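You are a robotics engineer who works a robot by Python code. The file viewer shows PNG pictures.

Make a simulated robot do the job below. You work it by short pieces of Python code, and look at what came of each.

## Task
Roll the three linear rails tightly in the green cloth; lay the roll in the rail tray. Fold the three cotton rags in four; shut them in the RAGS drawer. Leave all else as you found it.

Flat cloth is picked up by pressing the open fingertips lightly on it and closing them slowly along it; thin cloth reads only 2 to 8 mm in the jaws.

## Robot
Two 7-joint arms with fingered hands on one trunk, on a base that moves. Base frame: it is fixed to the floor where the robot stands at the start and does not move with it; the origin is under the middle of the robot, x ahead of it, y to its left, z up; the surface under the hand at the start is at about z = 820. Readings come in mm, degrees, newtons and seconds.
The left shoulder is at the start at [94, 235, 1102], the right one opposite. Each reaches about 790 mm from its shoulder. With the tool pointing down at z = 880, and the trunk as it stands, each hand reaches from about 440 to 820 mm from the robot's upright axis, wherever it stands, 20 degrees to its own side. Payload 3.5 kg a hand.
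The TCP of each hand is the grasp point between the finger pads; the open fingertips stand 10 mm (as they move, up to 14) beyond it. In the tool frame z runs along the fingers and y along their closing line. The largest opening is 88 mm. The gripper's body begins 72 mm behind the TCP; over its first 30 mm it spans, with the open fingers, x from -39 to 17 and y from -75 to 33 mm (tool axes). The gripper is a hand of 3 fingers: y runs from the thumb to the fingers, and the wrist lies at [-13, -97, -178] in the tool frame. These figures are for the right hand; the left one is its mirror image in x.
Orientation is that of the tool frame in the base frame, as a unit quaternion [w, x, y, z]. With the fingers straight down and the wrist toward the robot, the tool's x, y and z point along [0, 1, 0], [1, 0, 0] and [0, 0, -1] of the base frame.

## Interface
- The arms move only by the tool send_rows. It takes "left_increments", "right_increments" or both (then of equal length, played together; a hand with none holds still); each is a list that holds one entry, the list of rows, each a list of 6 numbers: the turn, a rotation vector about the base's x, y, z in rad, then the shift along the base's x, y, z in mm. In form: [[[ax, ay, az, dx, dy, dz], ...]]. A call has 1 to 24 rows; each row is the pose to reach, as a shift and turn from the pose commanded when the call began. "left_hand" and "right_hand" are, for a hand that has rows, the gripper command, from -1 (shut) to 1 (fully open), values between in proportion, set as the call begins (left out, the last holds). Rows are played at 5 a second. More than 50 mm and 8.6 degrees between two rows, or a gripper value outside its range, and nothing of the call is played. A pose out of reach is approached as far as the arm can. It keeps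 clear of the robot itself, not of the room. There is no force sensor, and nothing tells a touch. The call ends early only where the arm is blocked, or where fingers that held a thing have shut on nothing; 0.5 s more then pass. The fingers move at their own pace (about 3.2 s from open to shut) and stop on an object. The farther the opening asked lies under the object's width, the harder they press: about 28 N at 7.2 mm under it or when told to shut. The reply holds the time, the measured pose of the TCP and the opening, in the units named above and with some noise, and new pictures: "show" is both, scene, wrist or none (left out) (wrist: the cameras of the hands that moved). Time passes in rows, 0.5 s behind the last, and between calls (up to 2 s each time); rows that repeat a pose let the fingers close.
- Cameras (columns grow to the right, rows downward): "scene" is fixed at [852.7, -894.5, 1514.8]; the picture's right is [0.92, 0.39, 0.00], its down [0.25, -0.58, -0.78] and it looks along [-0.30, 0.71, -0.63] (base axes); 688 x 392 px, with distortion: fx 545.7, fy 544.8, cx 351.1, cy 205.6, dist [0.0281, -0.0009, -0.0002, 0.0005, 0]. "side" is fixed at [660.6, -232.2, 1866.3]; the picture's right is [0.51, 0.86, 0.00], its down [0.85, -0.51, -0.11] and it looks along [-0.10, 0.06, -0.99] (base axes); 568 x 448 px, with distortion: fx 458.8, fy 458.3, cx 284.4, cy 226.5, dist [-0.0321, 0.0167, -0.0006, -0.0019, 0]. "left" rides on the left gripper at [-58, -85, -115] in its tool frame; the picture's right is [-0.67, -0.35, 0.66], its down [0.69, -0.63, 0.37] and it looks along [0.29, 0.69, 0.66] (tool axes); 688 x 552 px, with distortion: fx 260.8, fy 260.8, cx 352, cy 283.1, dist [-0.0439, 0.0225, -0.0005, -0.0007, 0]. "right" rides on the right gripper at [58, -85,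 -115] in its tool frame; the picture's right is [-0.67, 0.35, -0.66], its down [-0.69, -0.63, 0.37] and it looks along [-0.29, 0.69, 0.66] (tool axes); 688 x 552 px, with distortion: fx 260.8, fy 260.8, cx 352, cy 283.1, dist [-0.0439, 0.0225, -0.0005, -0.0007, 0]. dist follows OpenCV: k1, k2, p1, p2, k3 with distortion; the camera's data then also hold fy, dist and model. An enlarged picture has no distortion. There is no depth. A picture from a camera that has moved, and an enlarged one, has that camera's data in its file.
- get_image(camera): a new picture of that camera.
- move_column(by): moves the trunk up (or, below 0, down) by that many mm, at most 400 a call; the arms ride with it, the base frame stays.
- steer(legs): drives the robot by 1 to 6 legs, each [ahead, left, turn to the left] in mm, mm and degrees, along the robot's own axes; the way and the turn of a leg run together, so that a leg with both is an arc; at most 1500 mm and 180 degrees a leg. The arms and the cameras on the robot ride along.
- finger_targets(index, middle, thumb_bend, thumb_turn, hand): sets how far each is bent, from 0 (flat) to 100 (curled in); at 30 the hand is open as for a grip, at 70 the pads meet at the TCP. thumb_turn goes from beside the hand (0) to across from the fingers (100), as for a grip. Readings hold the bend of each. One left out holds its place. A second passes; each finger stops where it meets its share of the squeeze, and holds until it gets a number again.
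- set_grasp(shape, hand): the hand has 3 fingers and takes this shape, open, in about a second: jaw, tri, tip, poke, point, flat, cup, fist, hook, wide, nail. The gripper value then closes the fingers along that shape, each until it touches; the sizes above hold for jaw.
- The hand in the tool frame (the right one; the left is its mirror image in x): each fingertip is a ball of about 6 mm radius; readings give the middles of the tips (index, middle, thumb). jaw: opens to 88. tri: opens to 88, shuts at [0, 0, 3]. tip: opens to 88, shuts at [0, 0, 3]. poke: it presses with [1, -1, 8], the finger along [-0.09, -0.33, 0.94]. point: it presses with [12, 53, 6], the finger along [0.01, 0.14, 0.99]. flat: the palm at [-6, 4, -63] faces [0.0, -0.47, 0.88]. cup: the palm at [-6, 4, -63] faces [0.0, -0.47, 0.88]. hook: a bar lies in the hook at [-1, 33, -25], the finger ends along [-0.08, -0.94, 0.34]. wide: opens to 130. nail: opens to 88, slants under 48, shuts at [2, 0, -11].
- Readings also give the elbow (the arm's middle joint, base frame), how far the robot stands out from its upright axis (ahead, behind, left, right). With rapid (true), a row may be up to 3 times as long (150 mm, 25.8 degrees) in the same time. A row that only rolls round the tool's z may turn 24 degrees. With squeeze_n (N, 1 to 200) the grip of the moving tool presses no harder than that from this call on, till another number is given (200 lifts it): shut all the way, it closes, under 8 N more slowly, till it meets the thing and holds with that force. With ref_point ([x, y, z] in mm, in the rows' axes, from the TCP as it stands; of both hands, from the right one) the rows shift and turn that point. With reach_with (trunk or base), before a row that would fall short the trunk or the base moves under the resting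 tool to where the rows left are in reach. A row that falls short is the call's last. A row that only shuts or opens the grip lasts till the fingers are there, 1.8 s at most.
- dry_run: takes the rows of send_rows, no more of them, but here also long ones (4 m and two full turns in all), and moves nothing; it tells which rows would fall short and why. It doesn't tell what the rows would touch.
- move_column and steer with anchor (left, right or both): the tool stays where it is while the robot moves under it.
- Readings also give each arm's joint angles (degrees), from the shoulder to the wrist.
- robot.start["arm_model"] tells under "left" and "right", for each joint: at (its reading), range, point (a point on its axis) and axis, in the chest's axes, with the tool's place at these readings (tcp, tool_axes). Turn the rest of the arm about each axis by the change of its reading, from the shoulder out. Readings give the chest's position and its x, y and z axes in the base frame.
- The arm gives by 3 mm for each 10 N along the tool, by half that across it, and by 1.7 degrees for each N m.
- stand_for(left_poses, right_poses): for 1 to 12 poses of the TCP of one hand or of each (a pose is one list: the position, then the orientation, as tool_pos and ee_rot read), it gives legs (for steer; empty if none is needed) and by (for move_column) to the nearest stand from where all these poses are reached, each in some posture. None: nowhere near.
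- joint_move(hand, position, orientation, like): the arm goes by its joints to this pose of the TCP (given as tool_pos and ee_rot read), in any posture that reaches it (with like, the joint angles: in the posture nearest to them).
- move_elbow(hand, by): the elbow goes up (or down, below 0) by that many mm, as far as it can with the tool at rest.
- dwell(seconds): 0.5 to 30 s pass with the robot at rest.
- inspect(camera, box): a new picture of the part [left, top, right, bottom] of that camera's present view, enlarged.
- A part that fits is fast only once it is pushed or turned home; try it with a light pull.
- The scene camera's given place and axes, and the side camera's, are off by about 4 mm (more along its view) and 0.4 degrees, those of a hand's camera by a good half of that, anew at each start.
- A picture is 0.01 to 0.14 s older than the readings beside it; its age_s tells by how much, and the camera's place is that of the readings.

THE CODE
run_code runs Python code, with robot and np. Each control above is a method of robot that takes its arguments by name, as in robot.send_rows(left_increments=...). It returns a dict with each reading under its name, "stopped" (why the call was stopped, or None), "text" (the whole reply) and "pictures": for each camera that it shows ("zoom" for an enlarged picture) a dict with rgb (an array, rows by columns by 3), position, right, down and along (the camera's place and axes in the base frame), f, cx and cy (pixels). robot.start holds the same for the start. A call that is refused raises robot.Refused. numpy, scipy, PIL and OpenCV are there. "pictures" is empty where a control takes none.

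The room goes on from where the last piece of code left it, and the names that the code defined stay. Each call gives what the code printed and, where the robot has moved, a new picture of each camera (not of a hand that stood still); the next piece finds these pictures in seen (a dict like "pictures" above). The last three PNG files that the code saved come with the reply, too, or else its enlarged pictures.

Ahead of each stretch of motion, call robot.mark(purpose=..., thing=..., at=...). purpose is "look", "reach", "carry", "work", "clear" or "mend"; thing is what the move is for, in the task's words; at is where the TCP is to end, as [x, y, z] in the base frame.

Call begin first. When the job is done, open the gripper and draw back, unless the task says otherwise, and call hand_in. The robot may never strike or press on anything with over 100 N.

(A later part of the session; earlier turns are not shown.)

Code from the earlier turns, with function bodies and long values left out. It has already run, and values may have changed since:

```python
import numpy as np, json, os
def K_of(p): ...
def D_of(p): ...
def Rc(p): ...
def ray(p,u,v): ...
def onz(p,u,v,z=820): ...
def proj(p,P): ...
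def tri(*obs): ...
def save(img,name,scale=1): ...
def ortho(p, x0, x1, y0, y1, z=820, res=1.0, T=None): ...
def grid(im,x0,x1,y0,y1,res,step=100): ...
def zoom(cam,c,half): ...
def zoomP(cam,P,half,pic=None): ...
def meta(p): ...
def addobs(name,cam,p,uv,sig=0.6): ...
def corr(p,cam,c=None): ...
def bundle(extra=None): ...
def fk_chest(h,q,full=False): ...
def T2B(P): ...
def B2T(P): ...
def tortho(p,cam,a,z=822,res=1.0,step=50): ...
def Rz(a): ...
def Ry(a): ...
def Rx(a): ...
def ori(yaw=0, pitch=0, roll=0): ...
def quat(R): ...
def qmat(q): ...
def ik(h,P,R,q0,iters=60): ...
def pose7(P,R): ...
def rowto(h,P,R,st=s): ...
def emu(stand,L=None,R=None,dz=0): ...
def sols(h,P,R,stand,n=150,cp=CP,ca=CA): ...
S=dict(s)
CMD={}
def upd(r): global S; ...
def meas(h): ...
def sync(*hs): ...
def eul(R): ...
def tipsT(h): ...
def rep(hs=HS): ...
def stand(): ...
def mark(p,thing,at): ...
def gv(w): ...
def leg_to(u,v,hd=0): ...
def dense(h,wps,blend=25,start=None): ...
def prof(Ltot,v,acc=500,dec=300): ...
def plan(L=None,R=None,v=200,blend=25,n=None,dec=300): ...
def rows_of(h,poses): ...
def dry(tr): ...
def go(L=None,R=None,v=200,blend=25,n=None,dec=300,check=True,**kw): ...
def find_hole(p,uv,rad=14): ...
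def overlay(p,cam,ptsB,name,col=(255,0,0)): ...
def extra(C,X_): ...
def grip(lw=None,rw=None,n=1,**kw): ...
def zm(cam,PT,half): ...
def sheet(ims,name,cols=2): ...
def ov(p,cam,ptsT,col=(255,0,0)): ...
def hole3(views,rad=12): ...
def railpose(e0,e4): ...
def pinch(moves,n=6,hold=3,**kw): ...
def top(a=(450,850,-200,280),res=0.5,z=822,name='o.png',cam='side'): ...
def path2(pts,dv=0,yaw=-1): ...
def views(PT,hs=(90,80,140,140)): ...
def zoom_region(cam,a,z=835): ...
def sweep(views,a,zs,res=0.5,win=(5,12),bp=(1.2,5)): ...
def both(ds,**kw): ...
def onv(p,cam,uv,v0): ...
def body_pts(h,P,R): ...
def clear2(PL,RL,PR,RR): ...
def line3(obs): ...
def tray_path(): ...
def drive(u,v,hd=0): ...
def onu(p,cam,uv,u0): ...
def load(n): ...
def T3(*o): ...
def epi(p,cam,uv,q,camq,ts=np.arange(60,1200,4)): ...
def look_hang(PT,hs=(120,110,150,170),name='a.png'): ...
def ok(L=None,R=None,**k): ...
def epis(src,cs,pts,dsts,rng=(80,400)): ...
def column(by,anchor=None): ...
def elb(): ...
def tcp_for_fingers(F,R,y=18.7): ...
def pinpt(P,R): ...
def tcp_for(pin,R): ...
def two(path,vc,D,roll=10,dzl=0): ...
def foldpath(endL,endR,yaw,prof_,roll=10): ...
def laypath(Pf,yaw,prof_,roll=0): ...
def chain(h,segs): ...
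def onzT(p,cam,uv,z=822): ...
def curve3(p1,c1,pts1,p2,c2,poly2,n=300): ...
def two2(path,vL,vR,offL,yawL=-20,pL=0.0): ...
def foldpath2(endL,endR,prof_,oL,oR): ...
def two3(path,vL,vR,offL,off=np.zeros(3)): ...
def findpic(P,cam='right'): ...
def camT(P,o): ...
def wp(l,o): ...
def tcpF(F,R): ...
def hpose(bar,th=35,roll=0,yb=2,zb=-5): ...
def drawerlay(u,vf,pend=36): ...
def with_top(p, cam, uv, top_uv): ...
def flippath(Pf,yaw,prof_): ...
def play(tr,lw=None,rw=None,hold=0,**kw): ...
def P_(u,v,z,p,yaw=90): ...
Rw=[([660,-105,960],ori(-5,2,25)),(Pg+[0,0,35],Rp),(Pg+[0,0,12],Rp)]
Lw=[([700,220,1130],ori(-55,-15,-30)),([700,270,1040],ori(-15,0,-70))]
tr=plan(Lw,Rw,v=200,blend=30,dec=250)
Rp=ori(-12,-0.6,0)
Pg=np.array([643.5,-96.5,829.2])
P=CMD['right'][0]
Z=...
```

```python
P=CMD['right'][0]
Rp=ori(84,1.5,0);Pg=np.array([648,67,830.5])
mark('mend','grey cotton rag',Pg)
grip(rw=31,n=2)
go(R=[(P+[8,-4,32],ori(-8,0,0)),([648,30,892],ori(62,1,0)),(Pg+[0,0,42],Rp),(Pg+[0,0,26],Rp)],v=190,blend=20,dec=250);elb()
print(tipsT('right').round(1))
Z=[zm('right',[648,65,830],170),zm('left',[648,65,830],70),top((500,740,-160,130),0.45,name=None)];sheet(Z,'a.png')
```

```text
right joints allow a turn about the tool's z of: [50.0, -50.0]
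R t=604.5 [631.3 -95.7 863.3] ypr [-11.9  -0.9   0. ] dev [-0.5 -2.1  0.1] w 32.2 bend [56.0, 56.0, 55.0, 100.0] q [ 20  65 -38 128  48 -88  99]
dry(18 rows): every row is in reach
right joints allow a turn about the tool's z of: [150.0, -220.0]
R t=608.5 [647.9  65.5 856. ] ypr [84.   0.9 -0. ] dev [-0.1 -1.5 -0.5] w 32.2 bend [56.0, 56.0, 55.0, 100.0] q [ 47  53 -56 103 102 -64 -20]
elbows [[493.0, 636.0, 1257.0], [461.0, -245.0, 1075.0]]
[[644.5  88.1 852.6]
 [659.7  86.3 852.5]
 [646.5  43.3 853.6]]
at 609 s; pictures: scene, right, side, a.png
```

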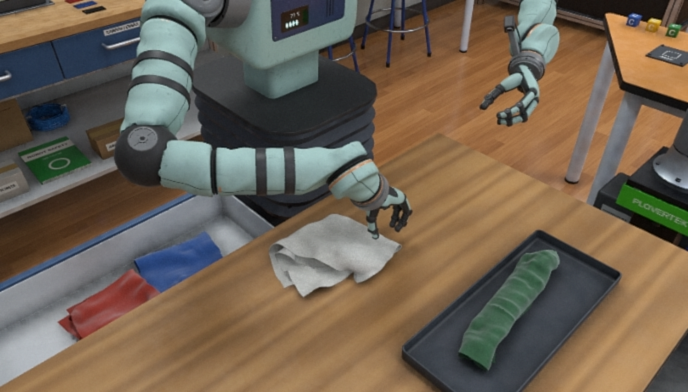

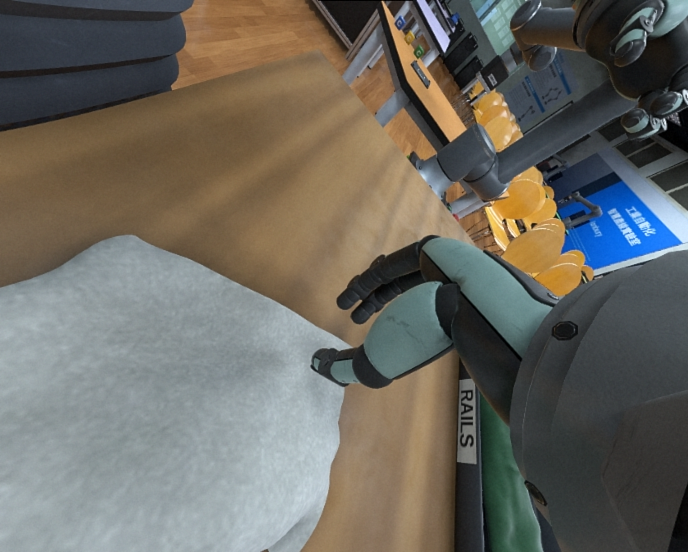

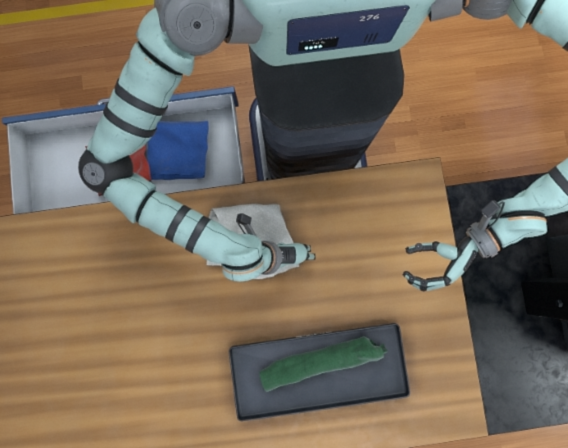

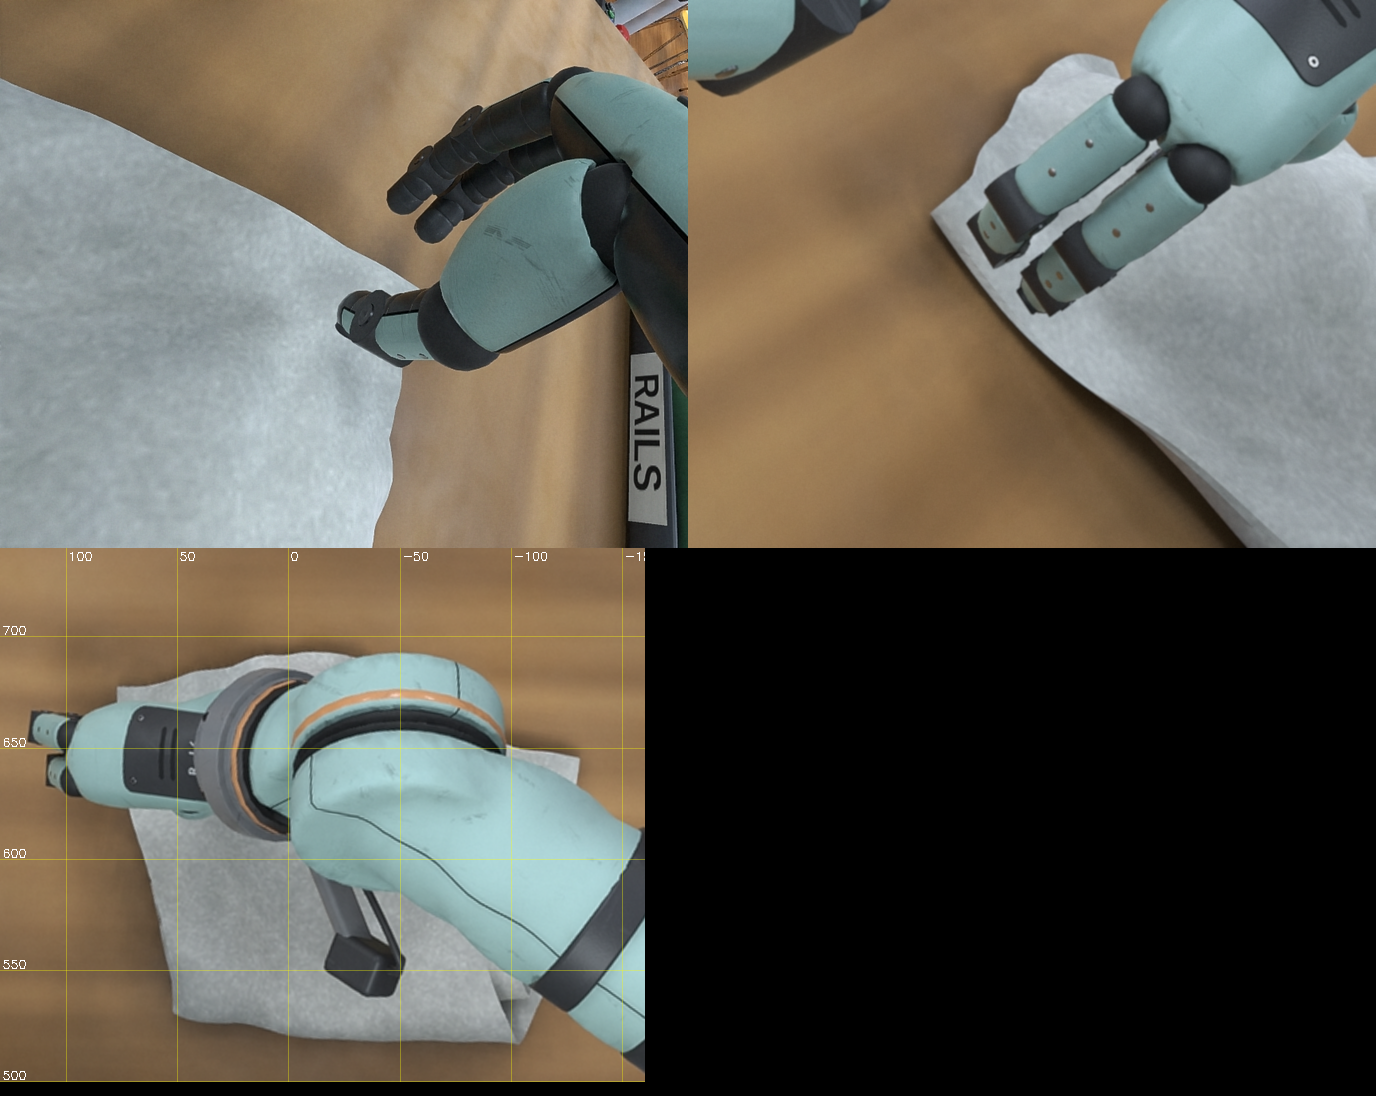

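```python
Rp=ori(84,1,0);Pg=np.array([647,64,829.8])
go(R=[(Pg,Rp)],v=50,rw=39,hold=1,check=False);print(tipsT('right').round(1))
pinch({'right':-12*Rp[:,1]*[1,1,0]},n=8,hold=2)
print(S['right_fingertips'],tipsT('right').round(1))
Z=[zm('right',[648,55,830],150),zm('left',[648,55,830],70),zm('scene',[648,45,830],50)];sheet(Z,'a.png')
```

```text
right joints allow a turn about the tool's z of: [150.0, -220.0]
R t=609.7 [646.3  62.7 830.7] ypr [84.   0.6 -0.3] dev [-0.7 -1.3  0.9] w 39.2 bend [52.0, 52.0, 51.0, 100.0] q [ 44  52 -56 100 100 -62 -24]
[[643.9  88.2 827.5]
 [658.4  87.8 828. ]
 [643.6  37.3 828.5]]
right joints allow a turn about the tool's z of: [150.0, -220.0]
R t=612.1 [645.1  51.3 831.4] ypr [84.   0.5  0.1] dev [-0.6 -0.7  1.6] w 0.0 bend [71.0, 71.0, 68.0, 100.0] q [ 44  53 -55 100 102 -62 -26]
[[4.7, -1.3, 1.8], [-9.2, 0.5, 4.0], [-1.5, -9.1, 2.2]] [[640.3  50.5 829.6]
 [654.3  50.8 827.4]
 [645.7  42.1 829.3]]
at 612 s; pictures: scene, right, side, a.png
```

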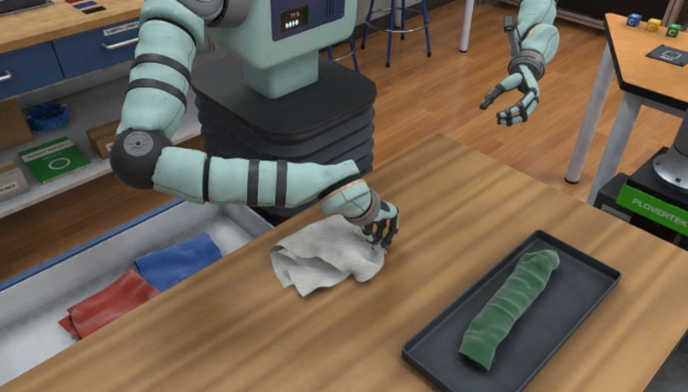

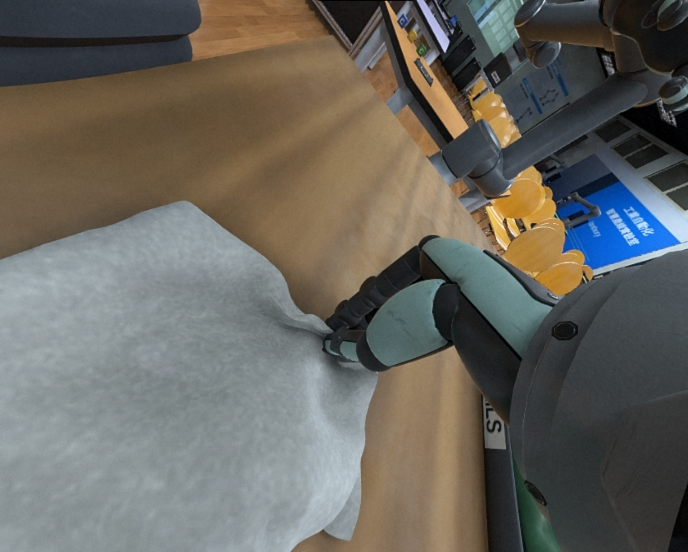

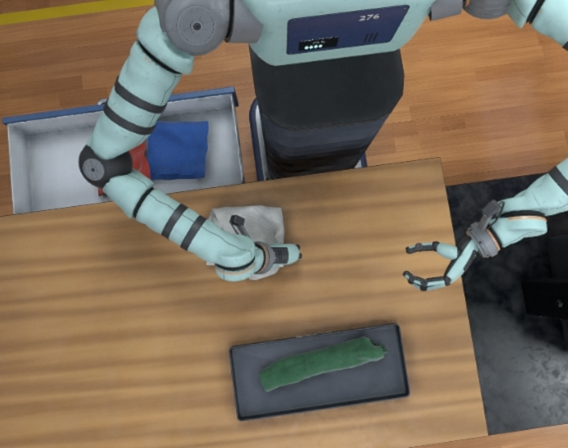

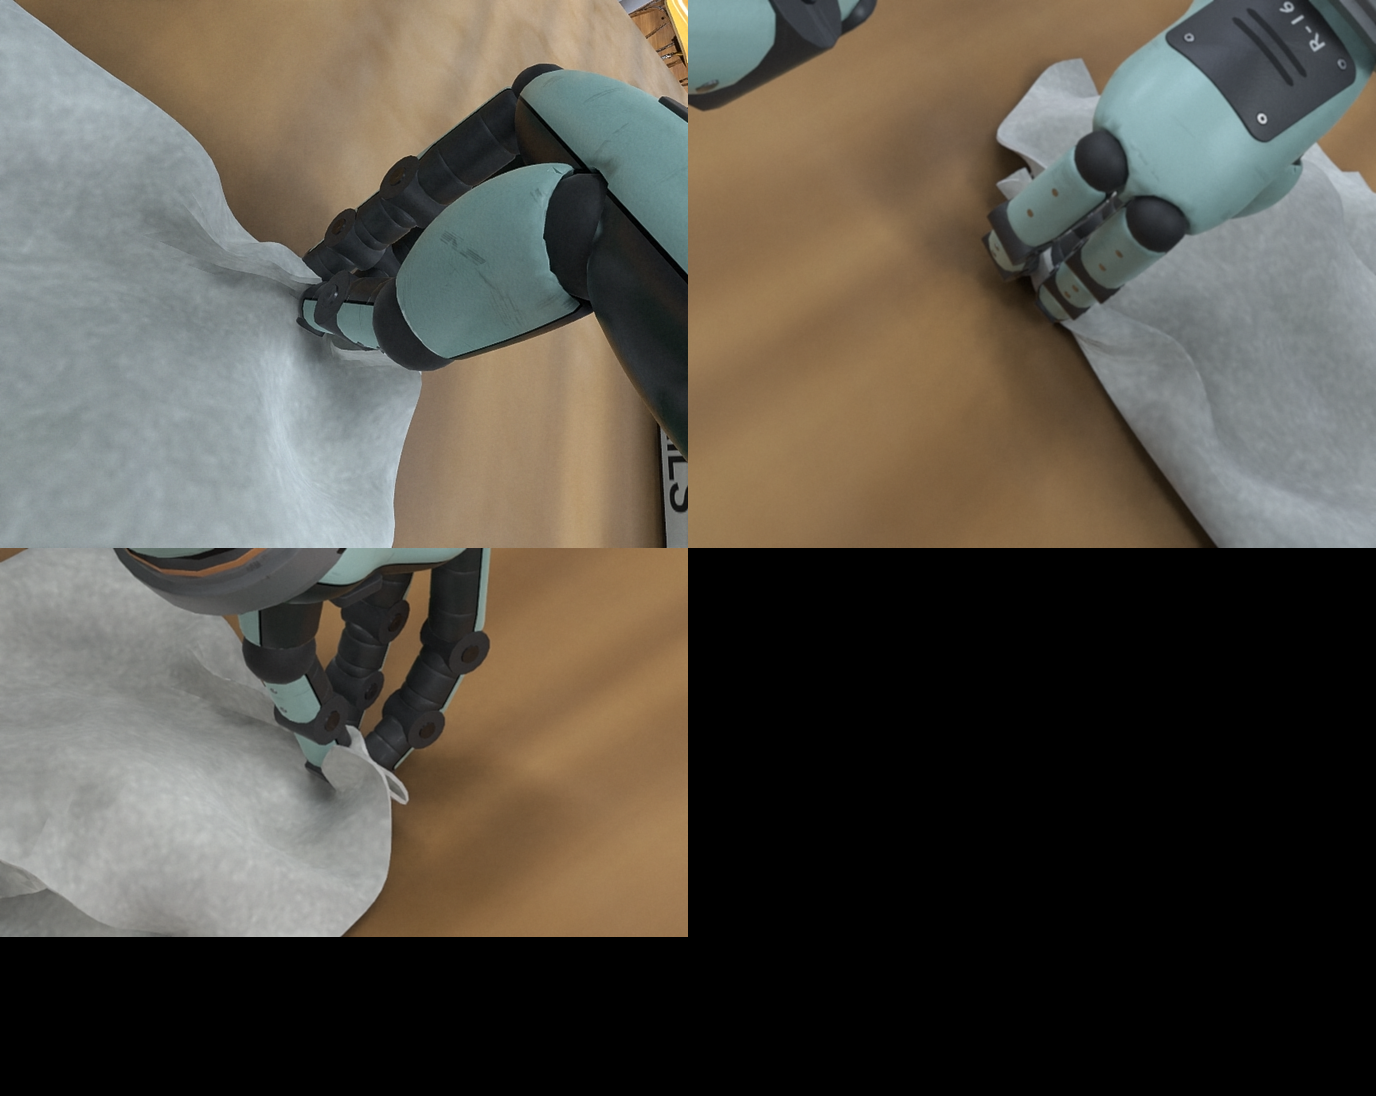

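```python
P=CMD['right'][0]
Rw=[(P+[0,0,80],Rp),([680,70,1100],ori(80,6,0)),([685,85,1190],ori(75,10,0))]
print(min(clear2(*CMD['left'],*w) for w in Rw))
go(R=Rw,v=150,blend=50,hold=4);elb()
print(S['right_fingertips'])
PT=[685,85,1060]
Z=[zm('left',PT,230),zm('scene',PT,170),zm('right',PT,230),zm('side',PT,80)];sheet(Z,'a.png')
```

```text
191.34802527363527
dry(14 rows): every row is in reach
right joints allow a turn about the tool's z of: [150.0, -30.0]
R t=616.5 [ 684.8   83.1 1189.7] ypr [75.1  9.3 -0.2] dev [-0.2 -1.9 -0.3] w 0.0 bend [71.0, 71.0, 68.0, 100.0] q [ 95  60 -57  96 140 -97  16]
elbows [[493.0, 636.0, 1257.0], [521.0, -207.0, 1288.0]]
[[4.7, -1.3, 1.8], [-9.2, 0.5, 4.0], [-1.2, -7.7, 1.8]]
at 617 s; pictures: scene, right, side, a.png
```

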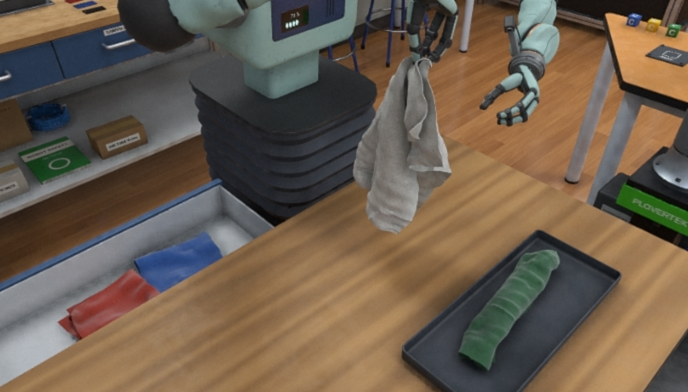

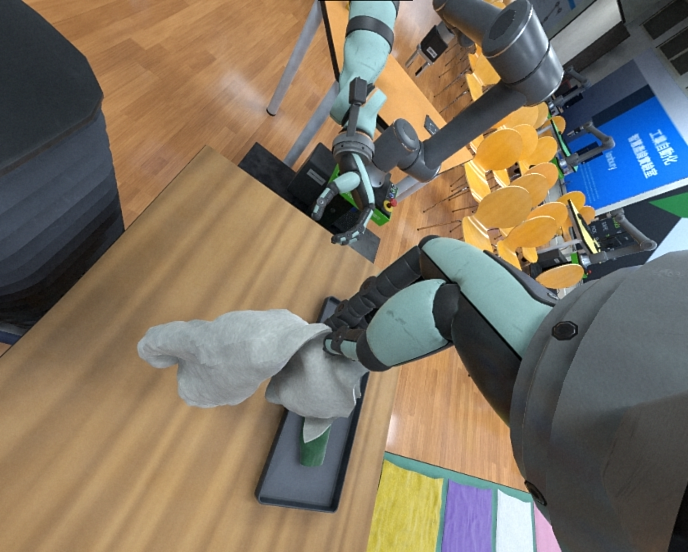

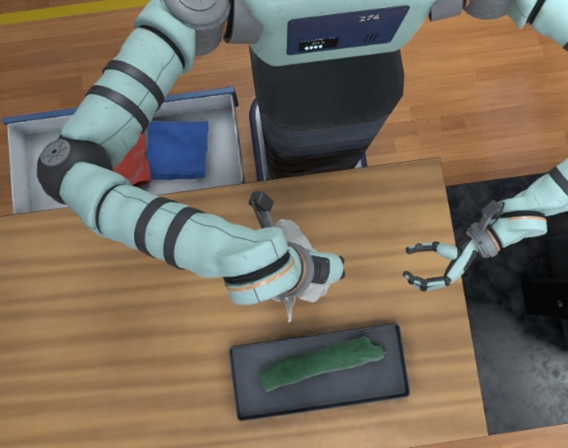

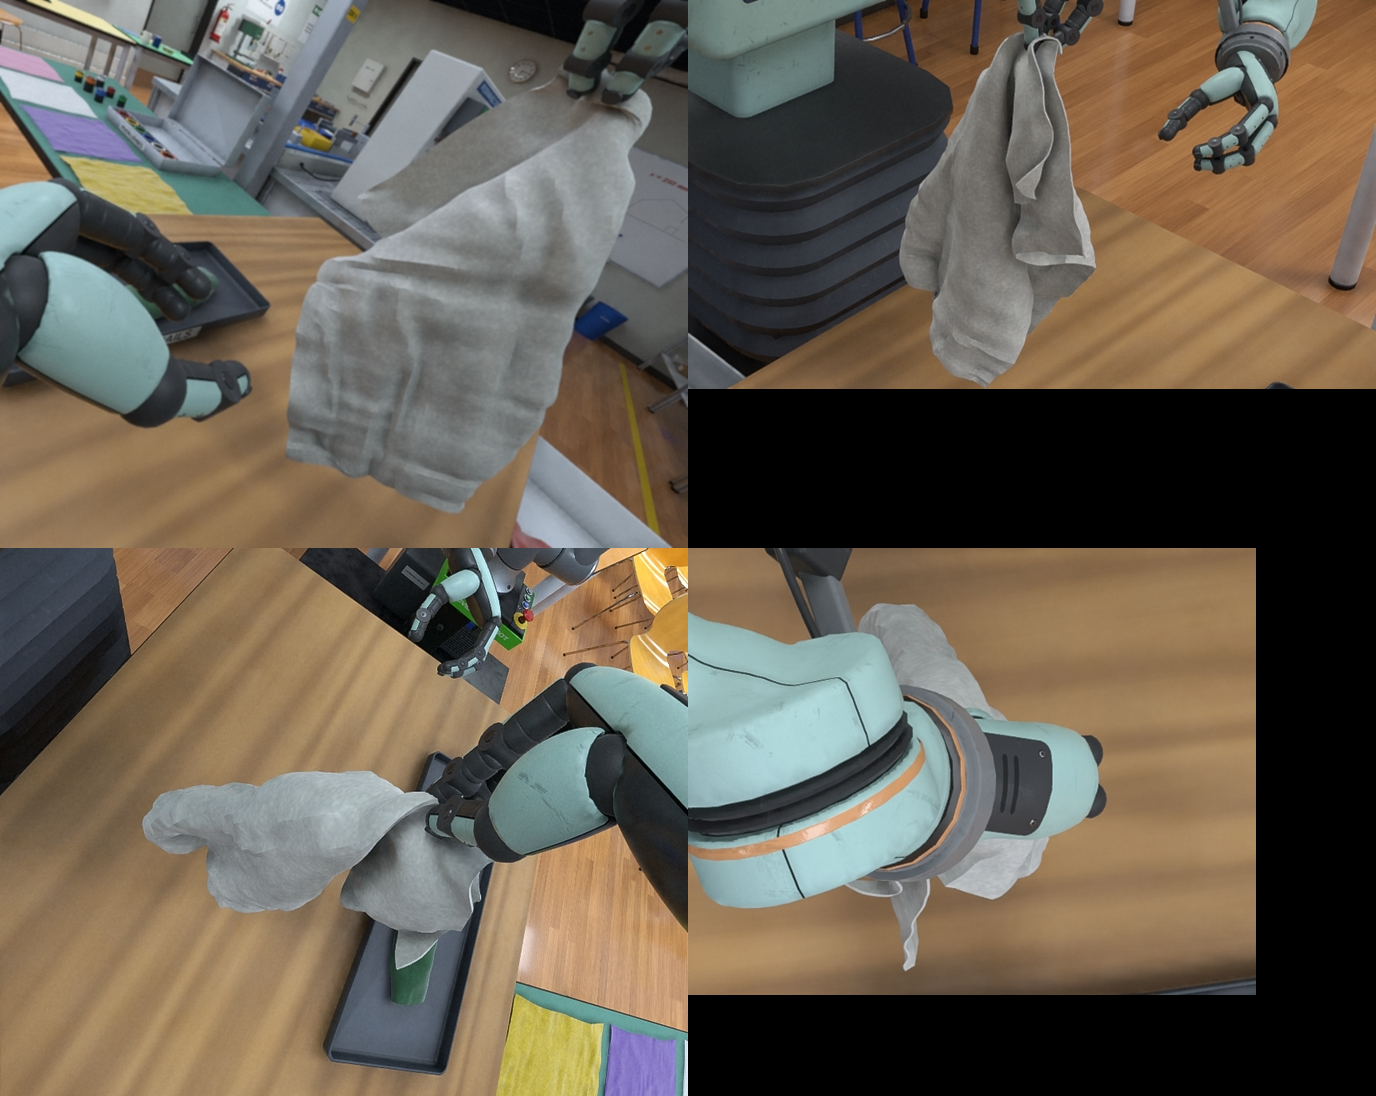

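```python
b,a,r_,c=Z
print(T3((a,'scene',(405,262)),(r_,'right',(398,419)),(c,'side',(220,420))))
for pos in ([685,85,1190],[620,85,1180],[600,40,1175]):
  for o in ((125,20,0),(140,25,0),(160,25,0),(160,35,0),(160,25,25),(160,25,-25)):
    print(pos,o,ok(R=[(pos,ori(*o))]),end=' | ')
  print()
```

```text
(array([ 771.2,   29.8, 1063.4]), array([12.1, 21.5, 10.1]))
[685, 85, 1190] (125, 20, 0) True | [685, 85, 1190] (140, 25, 0) True | [685, 85, 1190] (160, 25, 0) False | [685, 85, 1190] (160, 35, 0) True | [685, 85, 1190] (160, 25, 25) False | [685, 85, 1190] (160, 25, -25) True | 
[620, 85, 1180] (125, 20, 0) True | [620, 85, 1180] (140, 25, 0) True | [620, 85, 1180] (160, 25, 0) False | [620, 85, 1180] (160, 35, 0) True | [620, 85, 1180] (160, 25, 25) False | [620, 85, 1180] (160, 25, -25) True | 
[600, 40, 1175] (125, 20, 0) True | [600, 40, 1175] (140, 25, 0) True | [600, 40, 1175] (160, 25, 0) False | [600, 40, 1175] (160, 35, 0) True | [600, 40, 1175] (160, 25, 25) False | [600, 40, 1175] (160, 25, -25) True |
at 620 s; pictures: scene, side
```

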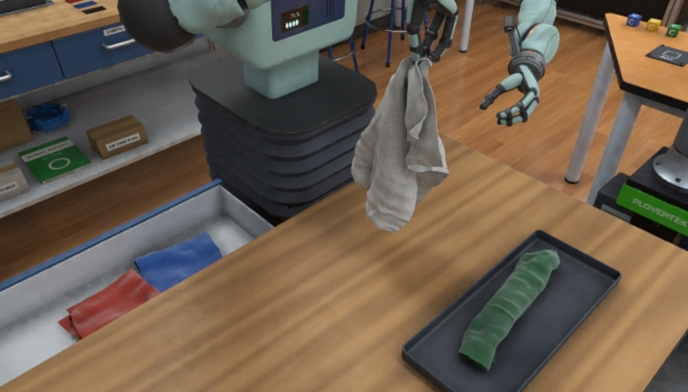

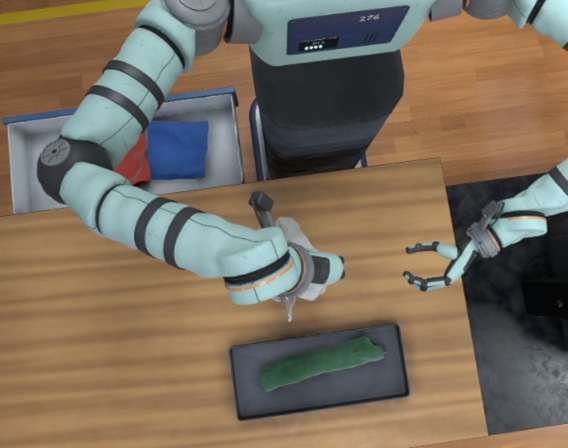

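```python
Rw=[([675,65,1190],ori(115,22,-4)),([665,50,1190],ori(155,33,-10))]
mark('mend','grey cotton rag',Rw[-1][0])
go(R=Rw,v=170,blend=30,hold=5);elb()
print(S['right_fingertips'])
PT=[700,125,1070]
Z=[zm('left',PT,170),zm('scene',PT,110),zm('right',PT,170),zm('side',PT,60)];sheet(Z,'a.png')
```

```text
dry(17 rows): every row is in reach
right joints allow a turn about the tool's z of: [160.0, -170.0]
R t=624.3 [ 664.6   48.2 1189.7] ypr [155.   32.4  -9.9] dev [-0.4 -1.8 -0.3] w 0.0 bend [72.0, 71.0, 69.0, 100.0] q [  93   57  -49  103  158 -132  -40]
elbows [[493.0, 636.0, 1257.0], [530.0, -199.0, 1275.0]]
[[5.7, -1.5, 2.9], [-10.0, 0.8, 3.7], [-1.8, -6.5, 1.1]]
at 625 s; pictures: scene, right, side, a.png
```

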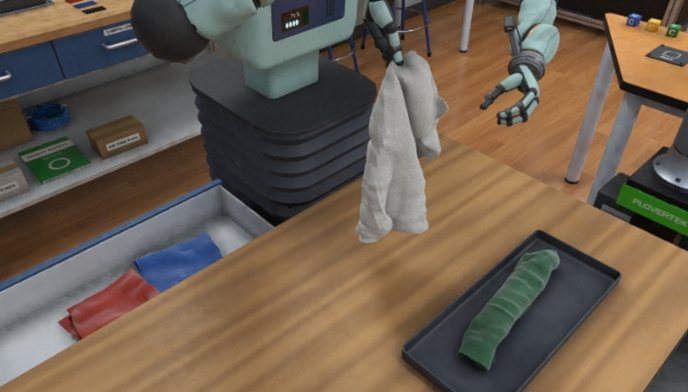

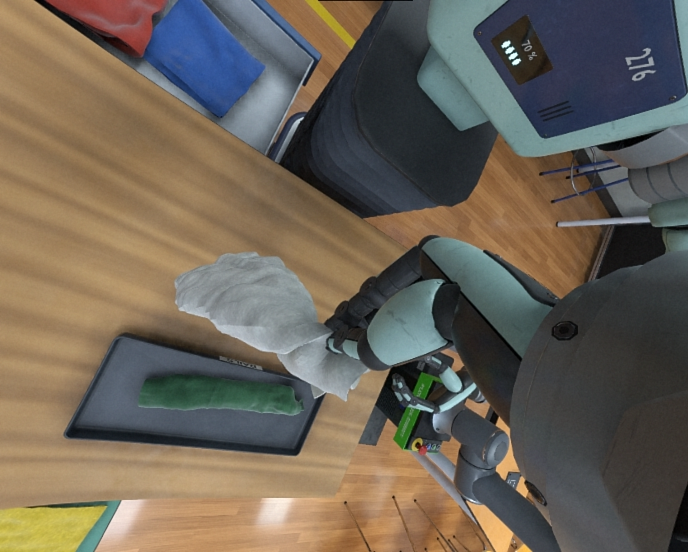

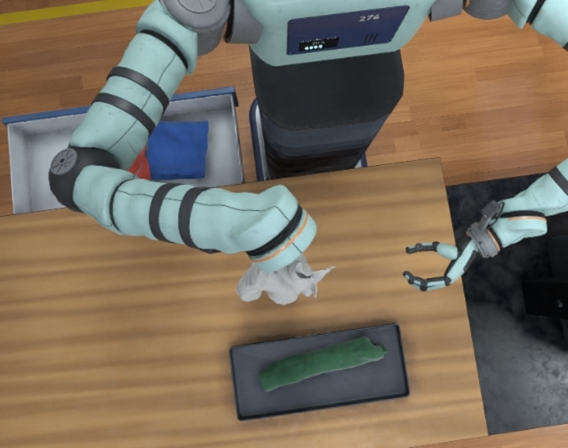

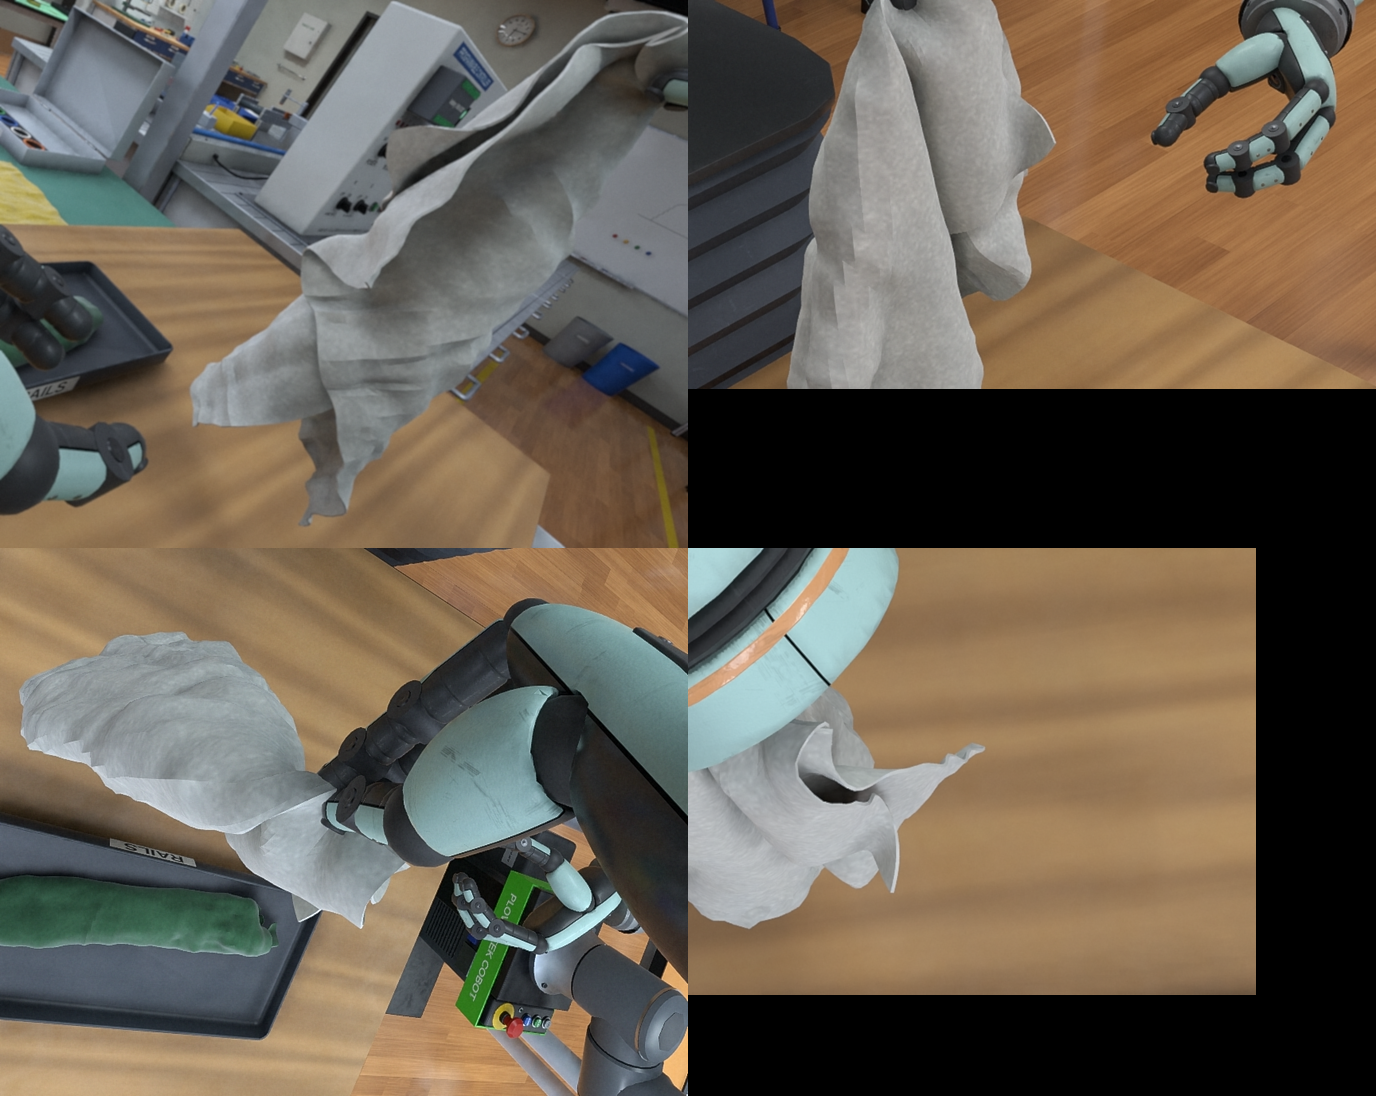

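```python
b,a,r_,c=Z
tip=T3((b,'left',(368,288)),(c,'side',(296,199)));print(tip)
PT=tip[0]+[3,-15,8]
Z=[zm('left',PT,65),zm('side',PT,28),zm('scene',PT,45)];sheet(Z,'a.png')
```

```text
(array([ 689.5,  130.3, 1072.9]), array([1.7, 1.7]))
at 625 s; pictures: a.png
```

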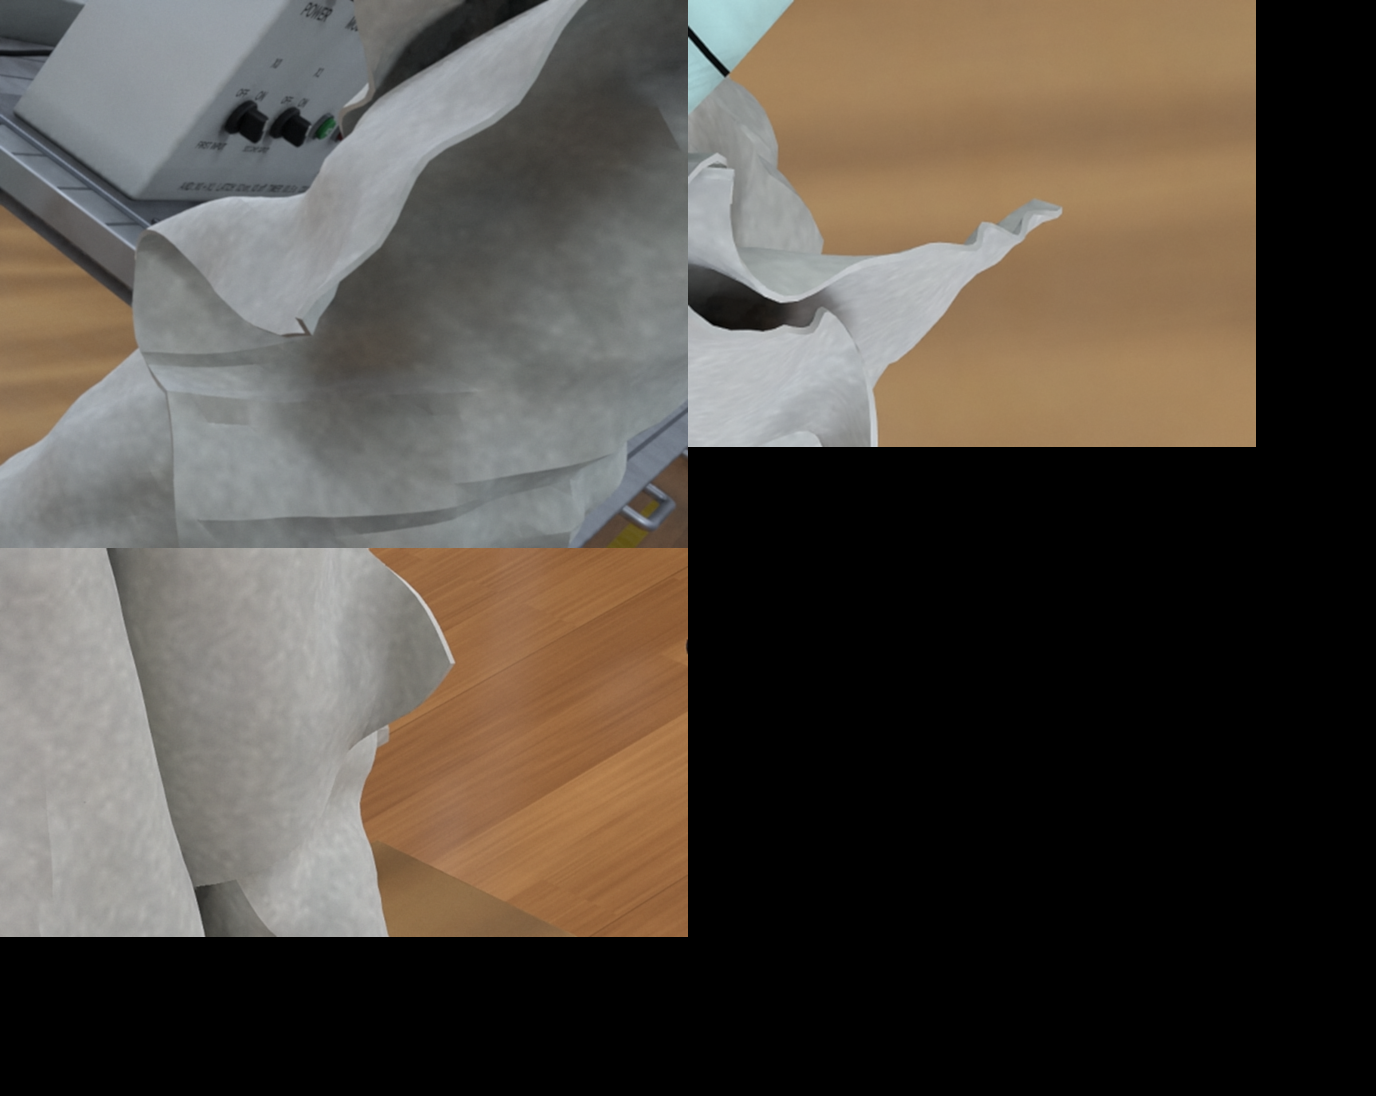

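```python
b,c,a=Z
print('tip',T3((b,'left',(311,333)),(c,'side',(373,211))))
print('upper edge');Eu=curve3(b,'left',[(338,283),(380,243),(405,200),(428,158),(480,125),(520,100),(548,55)],c,'side',[(373,211),(345,213),(333,236),(298,226),(283,248),(245,245),(205,255),(165,268),(135,288),(105,299),(70,285)])
print('lower edge');El=curve3(b,'left',[(280,335),(240,310),(205,275),(180,246),(150,232)],c,'side',[(373,213),(340,235),(310,260),(280,280),(255,315),(230,345),(200,368),(186,388)])
print(B2T(b['position']).round())
```

```text
tip (array([ 689.8,  130.2, 1073.5]), array([1.9, 1.9]))
upper edge
   (338, 283) [220. 251.] [ 694.9  103.4 1077. ] 0.0
   (380, 243) [ 86. 292.] [ 698.6   79.6 1082.6] 0.0
   (405, 200) [356. 212.] [ 691.7  125.1 1097.4] 0.0
   (428, 158) [336. 230.] [ 694.2  120.8 1103.9] 0.0
   (480, 125) [152. 276.] [ 697.6   89.4 1109.4] 0.0
   (520, 100) [ 78. 288.] [ 697.9   76.9 1115.1] 0.0
   (548, 55) [219. 252.] [ 695.2   99.6 1124. ] 0.0
lower edge
   (280, 335) [373. 213.] [ 691.5  130.8 1070.5] 0.5
   (240, 310) [274. 288.] [ 702.4  112.6 1065.4] 0.0
   (205, 275) [197. 373.] [ 714.9   97.5 1062.9] 0.0
   (180, 246) [186. 388.] [ 719.8   95.9 1064.2] 2.7
   (150, 232) [186. 388.] [ 722.7   96.8 1063.3] 5.7
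[ 641.  376. 1133.]
at 625 s; pictures: none, as the robot has not moved
```

```python
RLg=ori(16,0,-57)
pin=np.array([696,111,1079.])
Pg=tcp_for(pin,RLg)+3.5*RLg[:,1]*-1*0
Lw=[(Pg-75*RLg[:,2],RLg),(Pg-30*RLg[:,2],RLg)]
print(Pg.round(1),[round(clear2(*w,*CMD['right'])) for w in Lw+[(Pg,RLg)]])
mark('mend','grey cotton rag',Pg)
go(L=Lw,v=150,blend=25,dec=200,lw=28);elb()
print(tipsT('left').round(1),S['right_fingertips'])
Z=[zm('left',pin,100),zm('side',pin,32),zm('scene',pin,55)];sheet(Z,'a.png')
```

```text
[ 698.7  114.4 1080.6] [120, 93, 77]
dry(11 rows): every row is in reach
left joints allow a turn about the tool's z of: [360.0, 0.0]
L t=628.0 [ 692.1  137.2 1096.8] ypr [ 16.    0.2 -56.5] dev [ 0.3 -1.3 -0.2] w 25.5 bend [57.0, 57.0, 58.0, 100.0] q [ 151   16 -146  124  164   54   52]
elbows [[457.0, 326.0, 1450.0], [531.0, -199.0, 1271.0]]
[[ 713.6  136.6 1098.8]
 [ 709.8  144.2 1086.5]
 [ 672.3  129.3 1094.9]] [[5.7, -1.5, 2.9], [-10.0, 0.8, 3.7], [-1.8, -6.5, 1.1]]
at 628 s; pictures: scene, left, side, a.png
```

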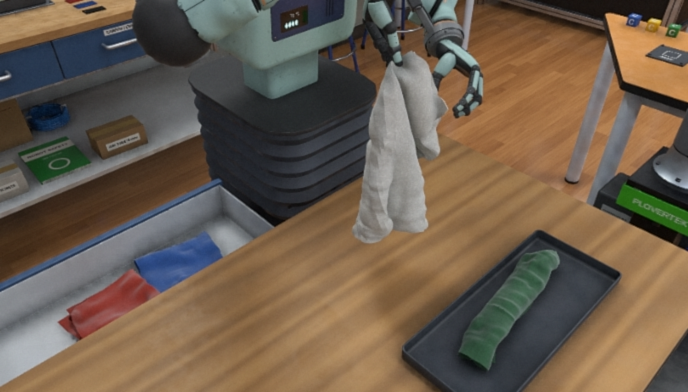

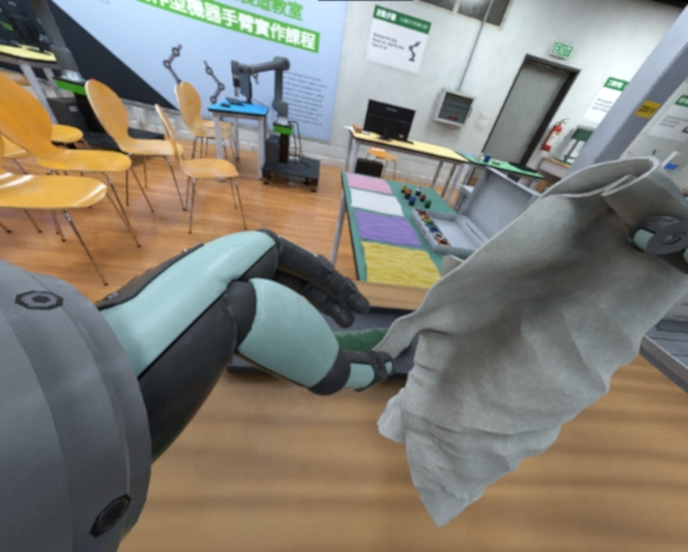

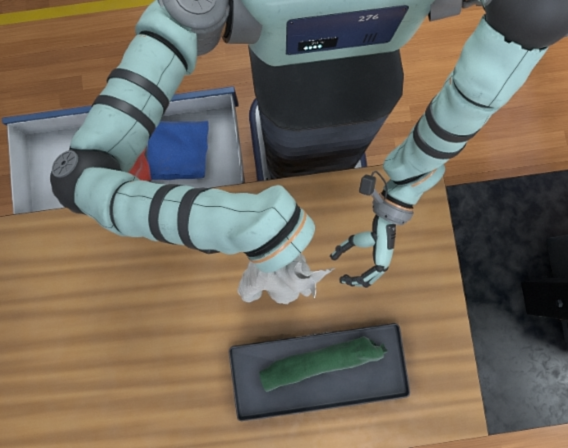

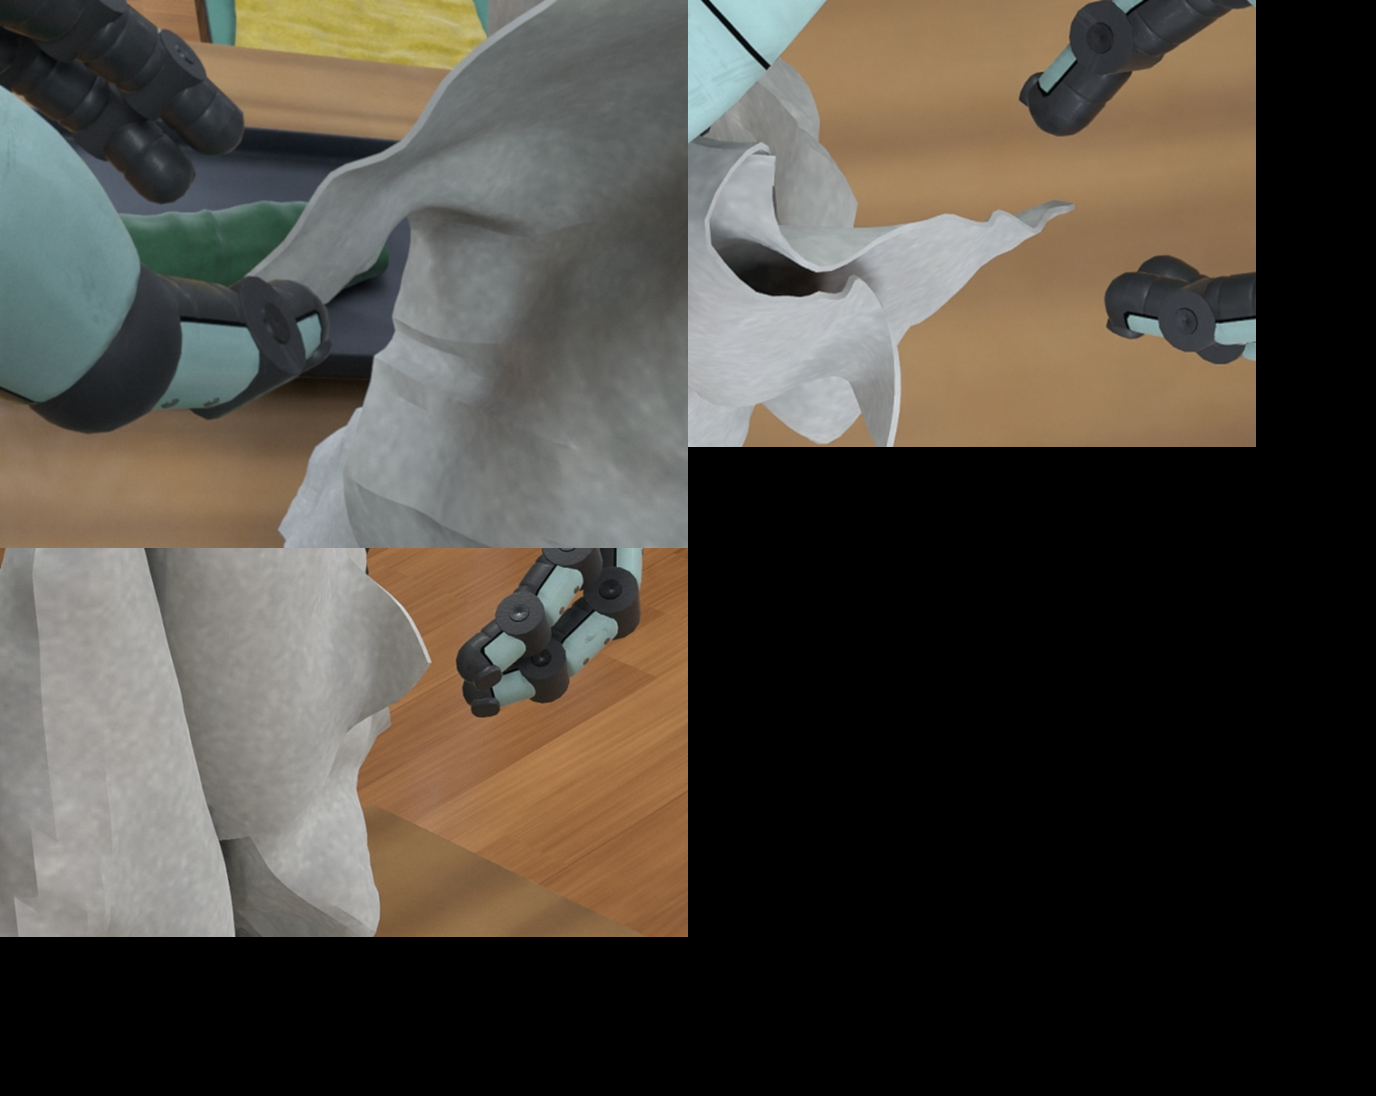

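```python
b,c,a=Z
Eu=curve3(b,'left',[(252,272),(295,230),(330,176),(400,145),(440,85)],c,'side',[(385,207),(360,202),(347,228),(312,212),(295,228),(258,215),(215,228),(170,253),(135,270)])
El=curve3(b,'left',[(327,302),(370,260),(405,214)],c,'side',[(385,209),(345,238),(300,262),(260,300),(225,326),(210,345)])
print(((Eu-Pg)@RLg).round(1));print(((El-Pg)@RLg).round(1));print(((np.array([690,130.5,1073.5])-Pg)@RLg).round(1))
```

```text
(252, 272) [376. 205.] [ 694.5  128.9 1079.7] 0.0
   (295, 230) [360. 202.] [ 693.5  124.6 1093.1] 0.0
   (330, 176) [346. 227.] [ 698.   120.2 1102.5] 0.0
   (400, 145) [309. 215.] [ 694.8  112.5 1114.1] 0.0
   (440, 85) [303. 220.] [ 695.6  110.2 1126.7] 0.0
   (327, 302) [230. 322.] [ 713.8   99.6 1045.4] 0.0
   (370, 260) [210. 345.] [ 716.9   93.4 1058.1] 0.9
   (405, 214) [210. 345.] [ 716.3   92.  1075.2] 1.4
[[  9.   -0.  -12.2]
 [ -4.3  -2.1 -16.2]
 [-15.2   0.9 -16.7]
 [-28.5  -4.3 -17.6]
 [-40.4  -4.1 -22.4]]
[[19.5 10.5 34.6]
 [ 5.2 11.8 33.4]
 [-9.8 10.7 25.1]]
[ 15.7  -3.9 -11.1]
at 628 s; pictures: none, as the robot has not moved
```

```python
Pg2=Pg+RLg@np.array([-3,3,-1.5])
go(L=[(Pg2,RLg)],v=60,hold=0)
grip(lw=0,n=7)
print(S['left_fingertips'],S['right_fingertips'])
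Z=[zm('left',pin,100),zm('side',pin,32),zm('scene',pin,55)];sheet(Z,'a.png')
```

```text
dry(4 rows): left hand would fall short: row 4 (row 4: joint 3, 5 at its end (1 is at the shoulder); short by 6.0 mm and 1.0 degrees; another posture of the arm reaches the last pose; with reach_with the robot looks for a place from which the rows are in reach)
Traceback (most recent call last):
  File "code269", line 2, in <module>
    go(L=[(Pg2,RLg)],v=60,hold=0)
    ~~^^^^^^^^^^^^^^^^^^^^^^^^^^^
  File "code16", line 77, in go
    if check and not dry(tr): raise RuntimeError('not in reach')
                              ^^^^^^^^^^^^^^^^^^^^^^^^^^^^^^^^^^
RuntimeError: not in reach
at 629 s; pictures: scene, side
```

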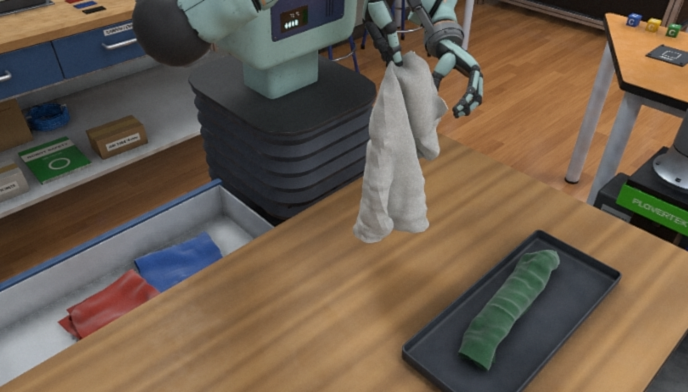

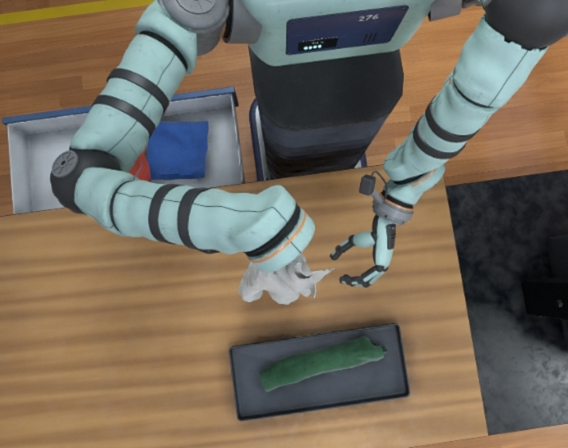

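```python
r=upd(robot.move_elbow(hand='left',by=-330));print([l for l in r['text'].split('\n') if 'elbow' in l or 'allow' in l or 'stop' in l.lower()]);rep(['left']);elb()
print(ok(L=[(Pg2,RLg)]))
print(S['right_fingertips'])
Z=[zm('left',pin,100),zm('side',pin,32)];sheet(Z,'a.png')
```

```text
['left_elbow: [549.0, 122.0, 1450.0]', 'right_elbow: [412.0, -390.1, 1271.0]']
L t=629.6 [ 692.2  137.4 1096.7] ypr [ 16.    0.2 -56.5] dev [ 0.5 -1.2 -0.3] w 25.5 bend [57.0, 57.0, 58.0, 100.0] q [ 151   16 -146  124  164   54   52]
elbows [[458.0, 326.0, 1450.0], [531.0, -199.0, 1271.0]]
False
[[5.7, -1.5, 2.9], [-10.0, 0.8, 3.7], [-1.8, -6.5, 1.1]]
at 630 s; pictures: scene, side, a.png
```

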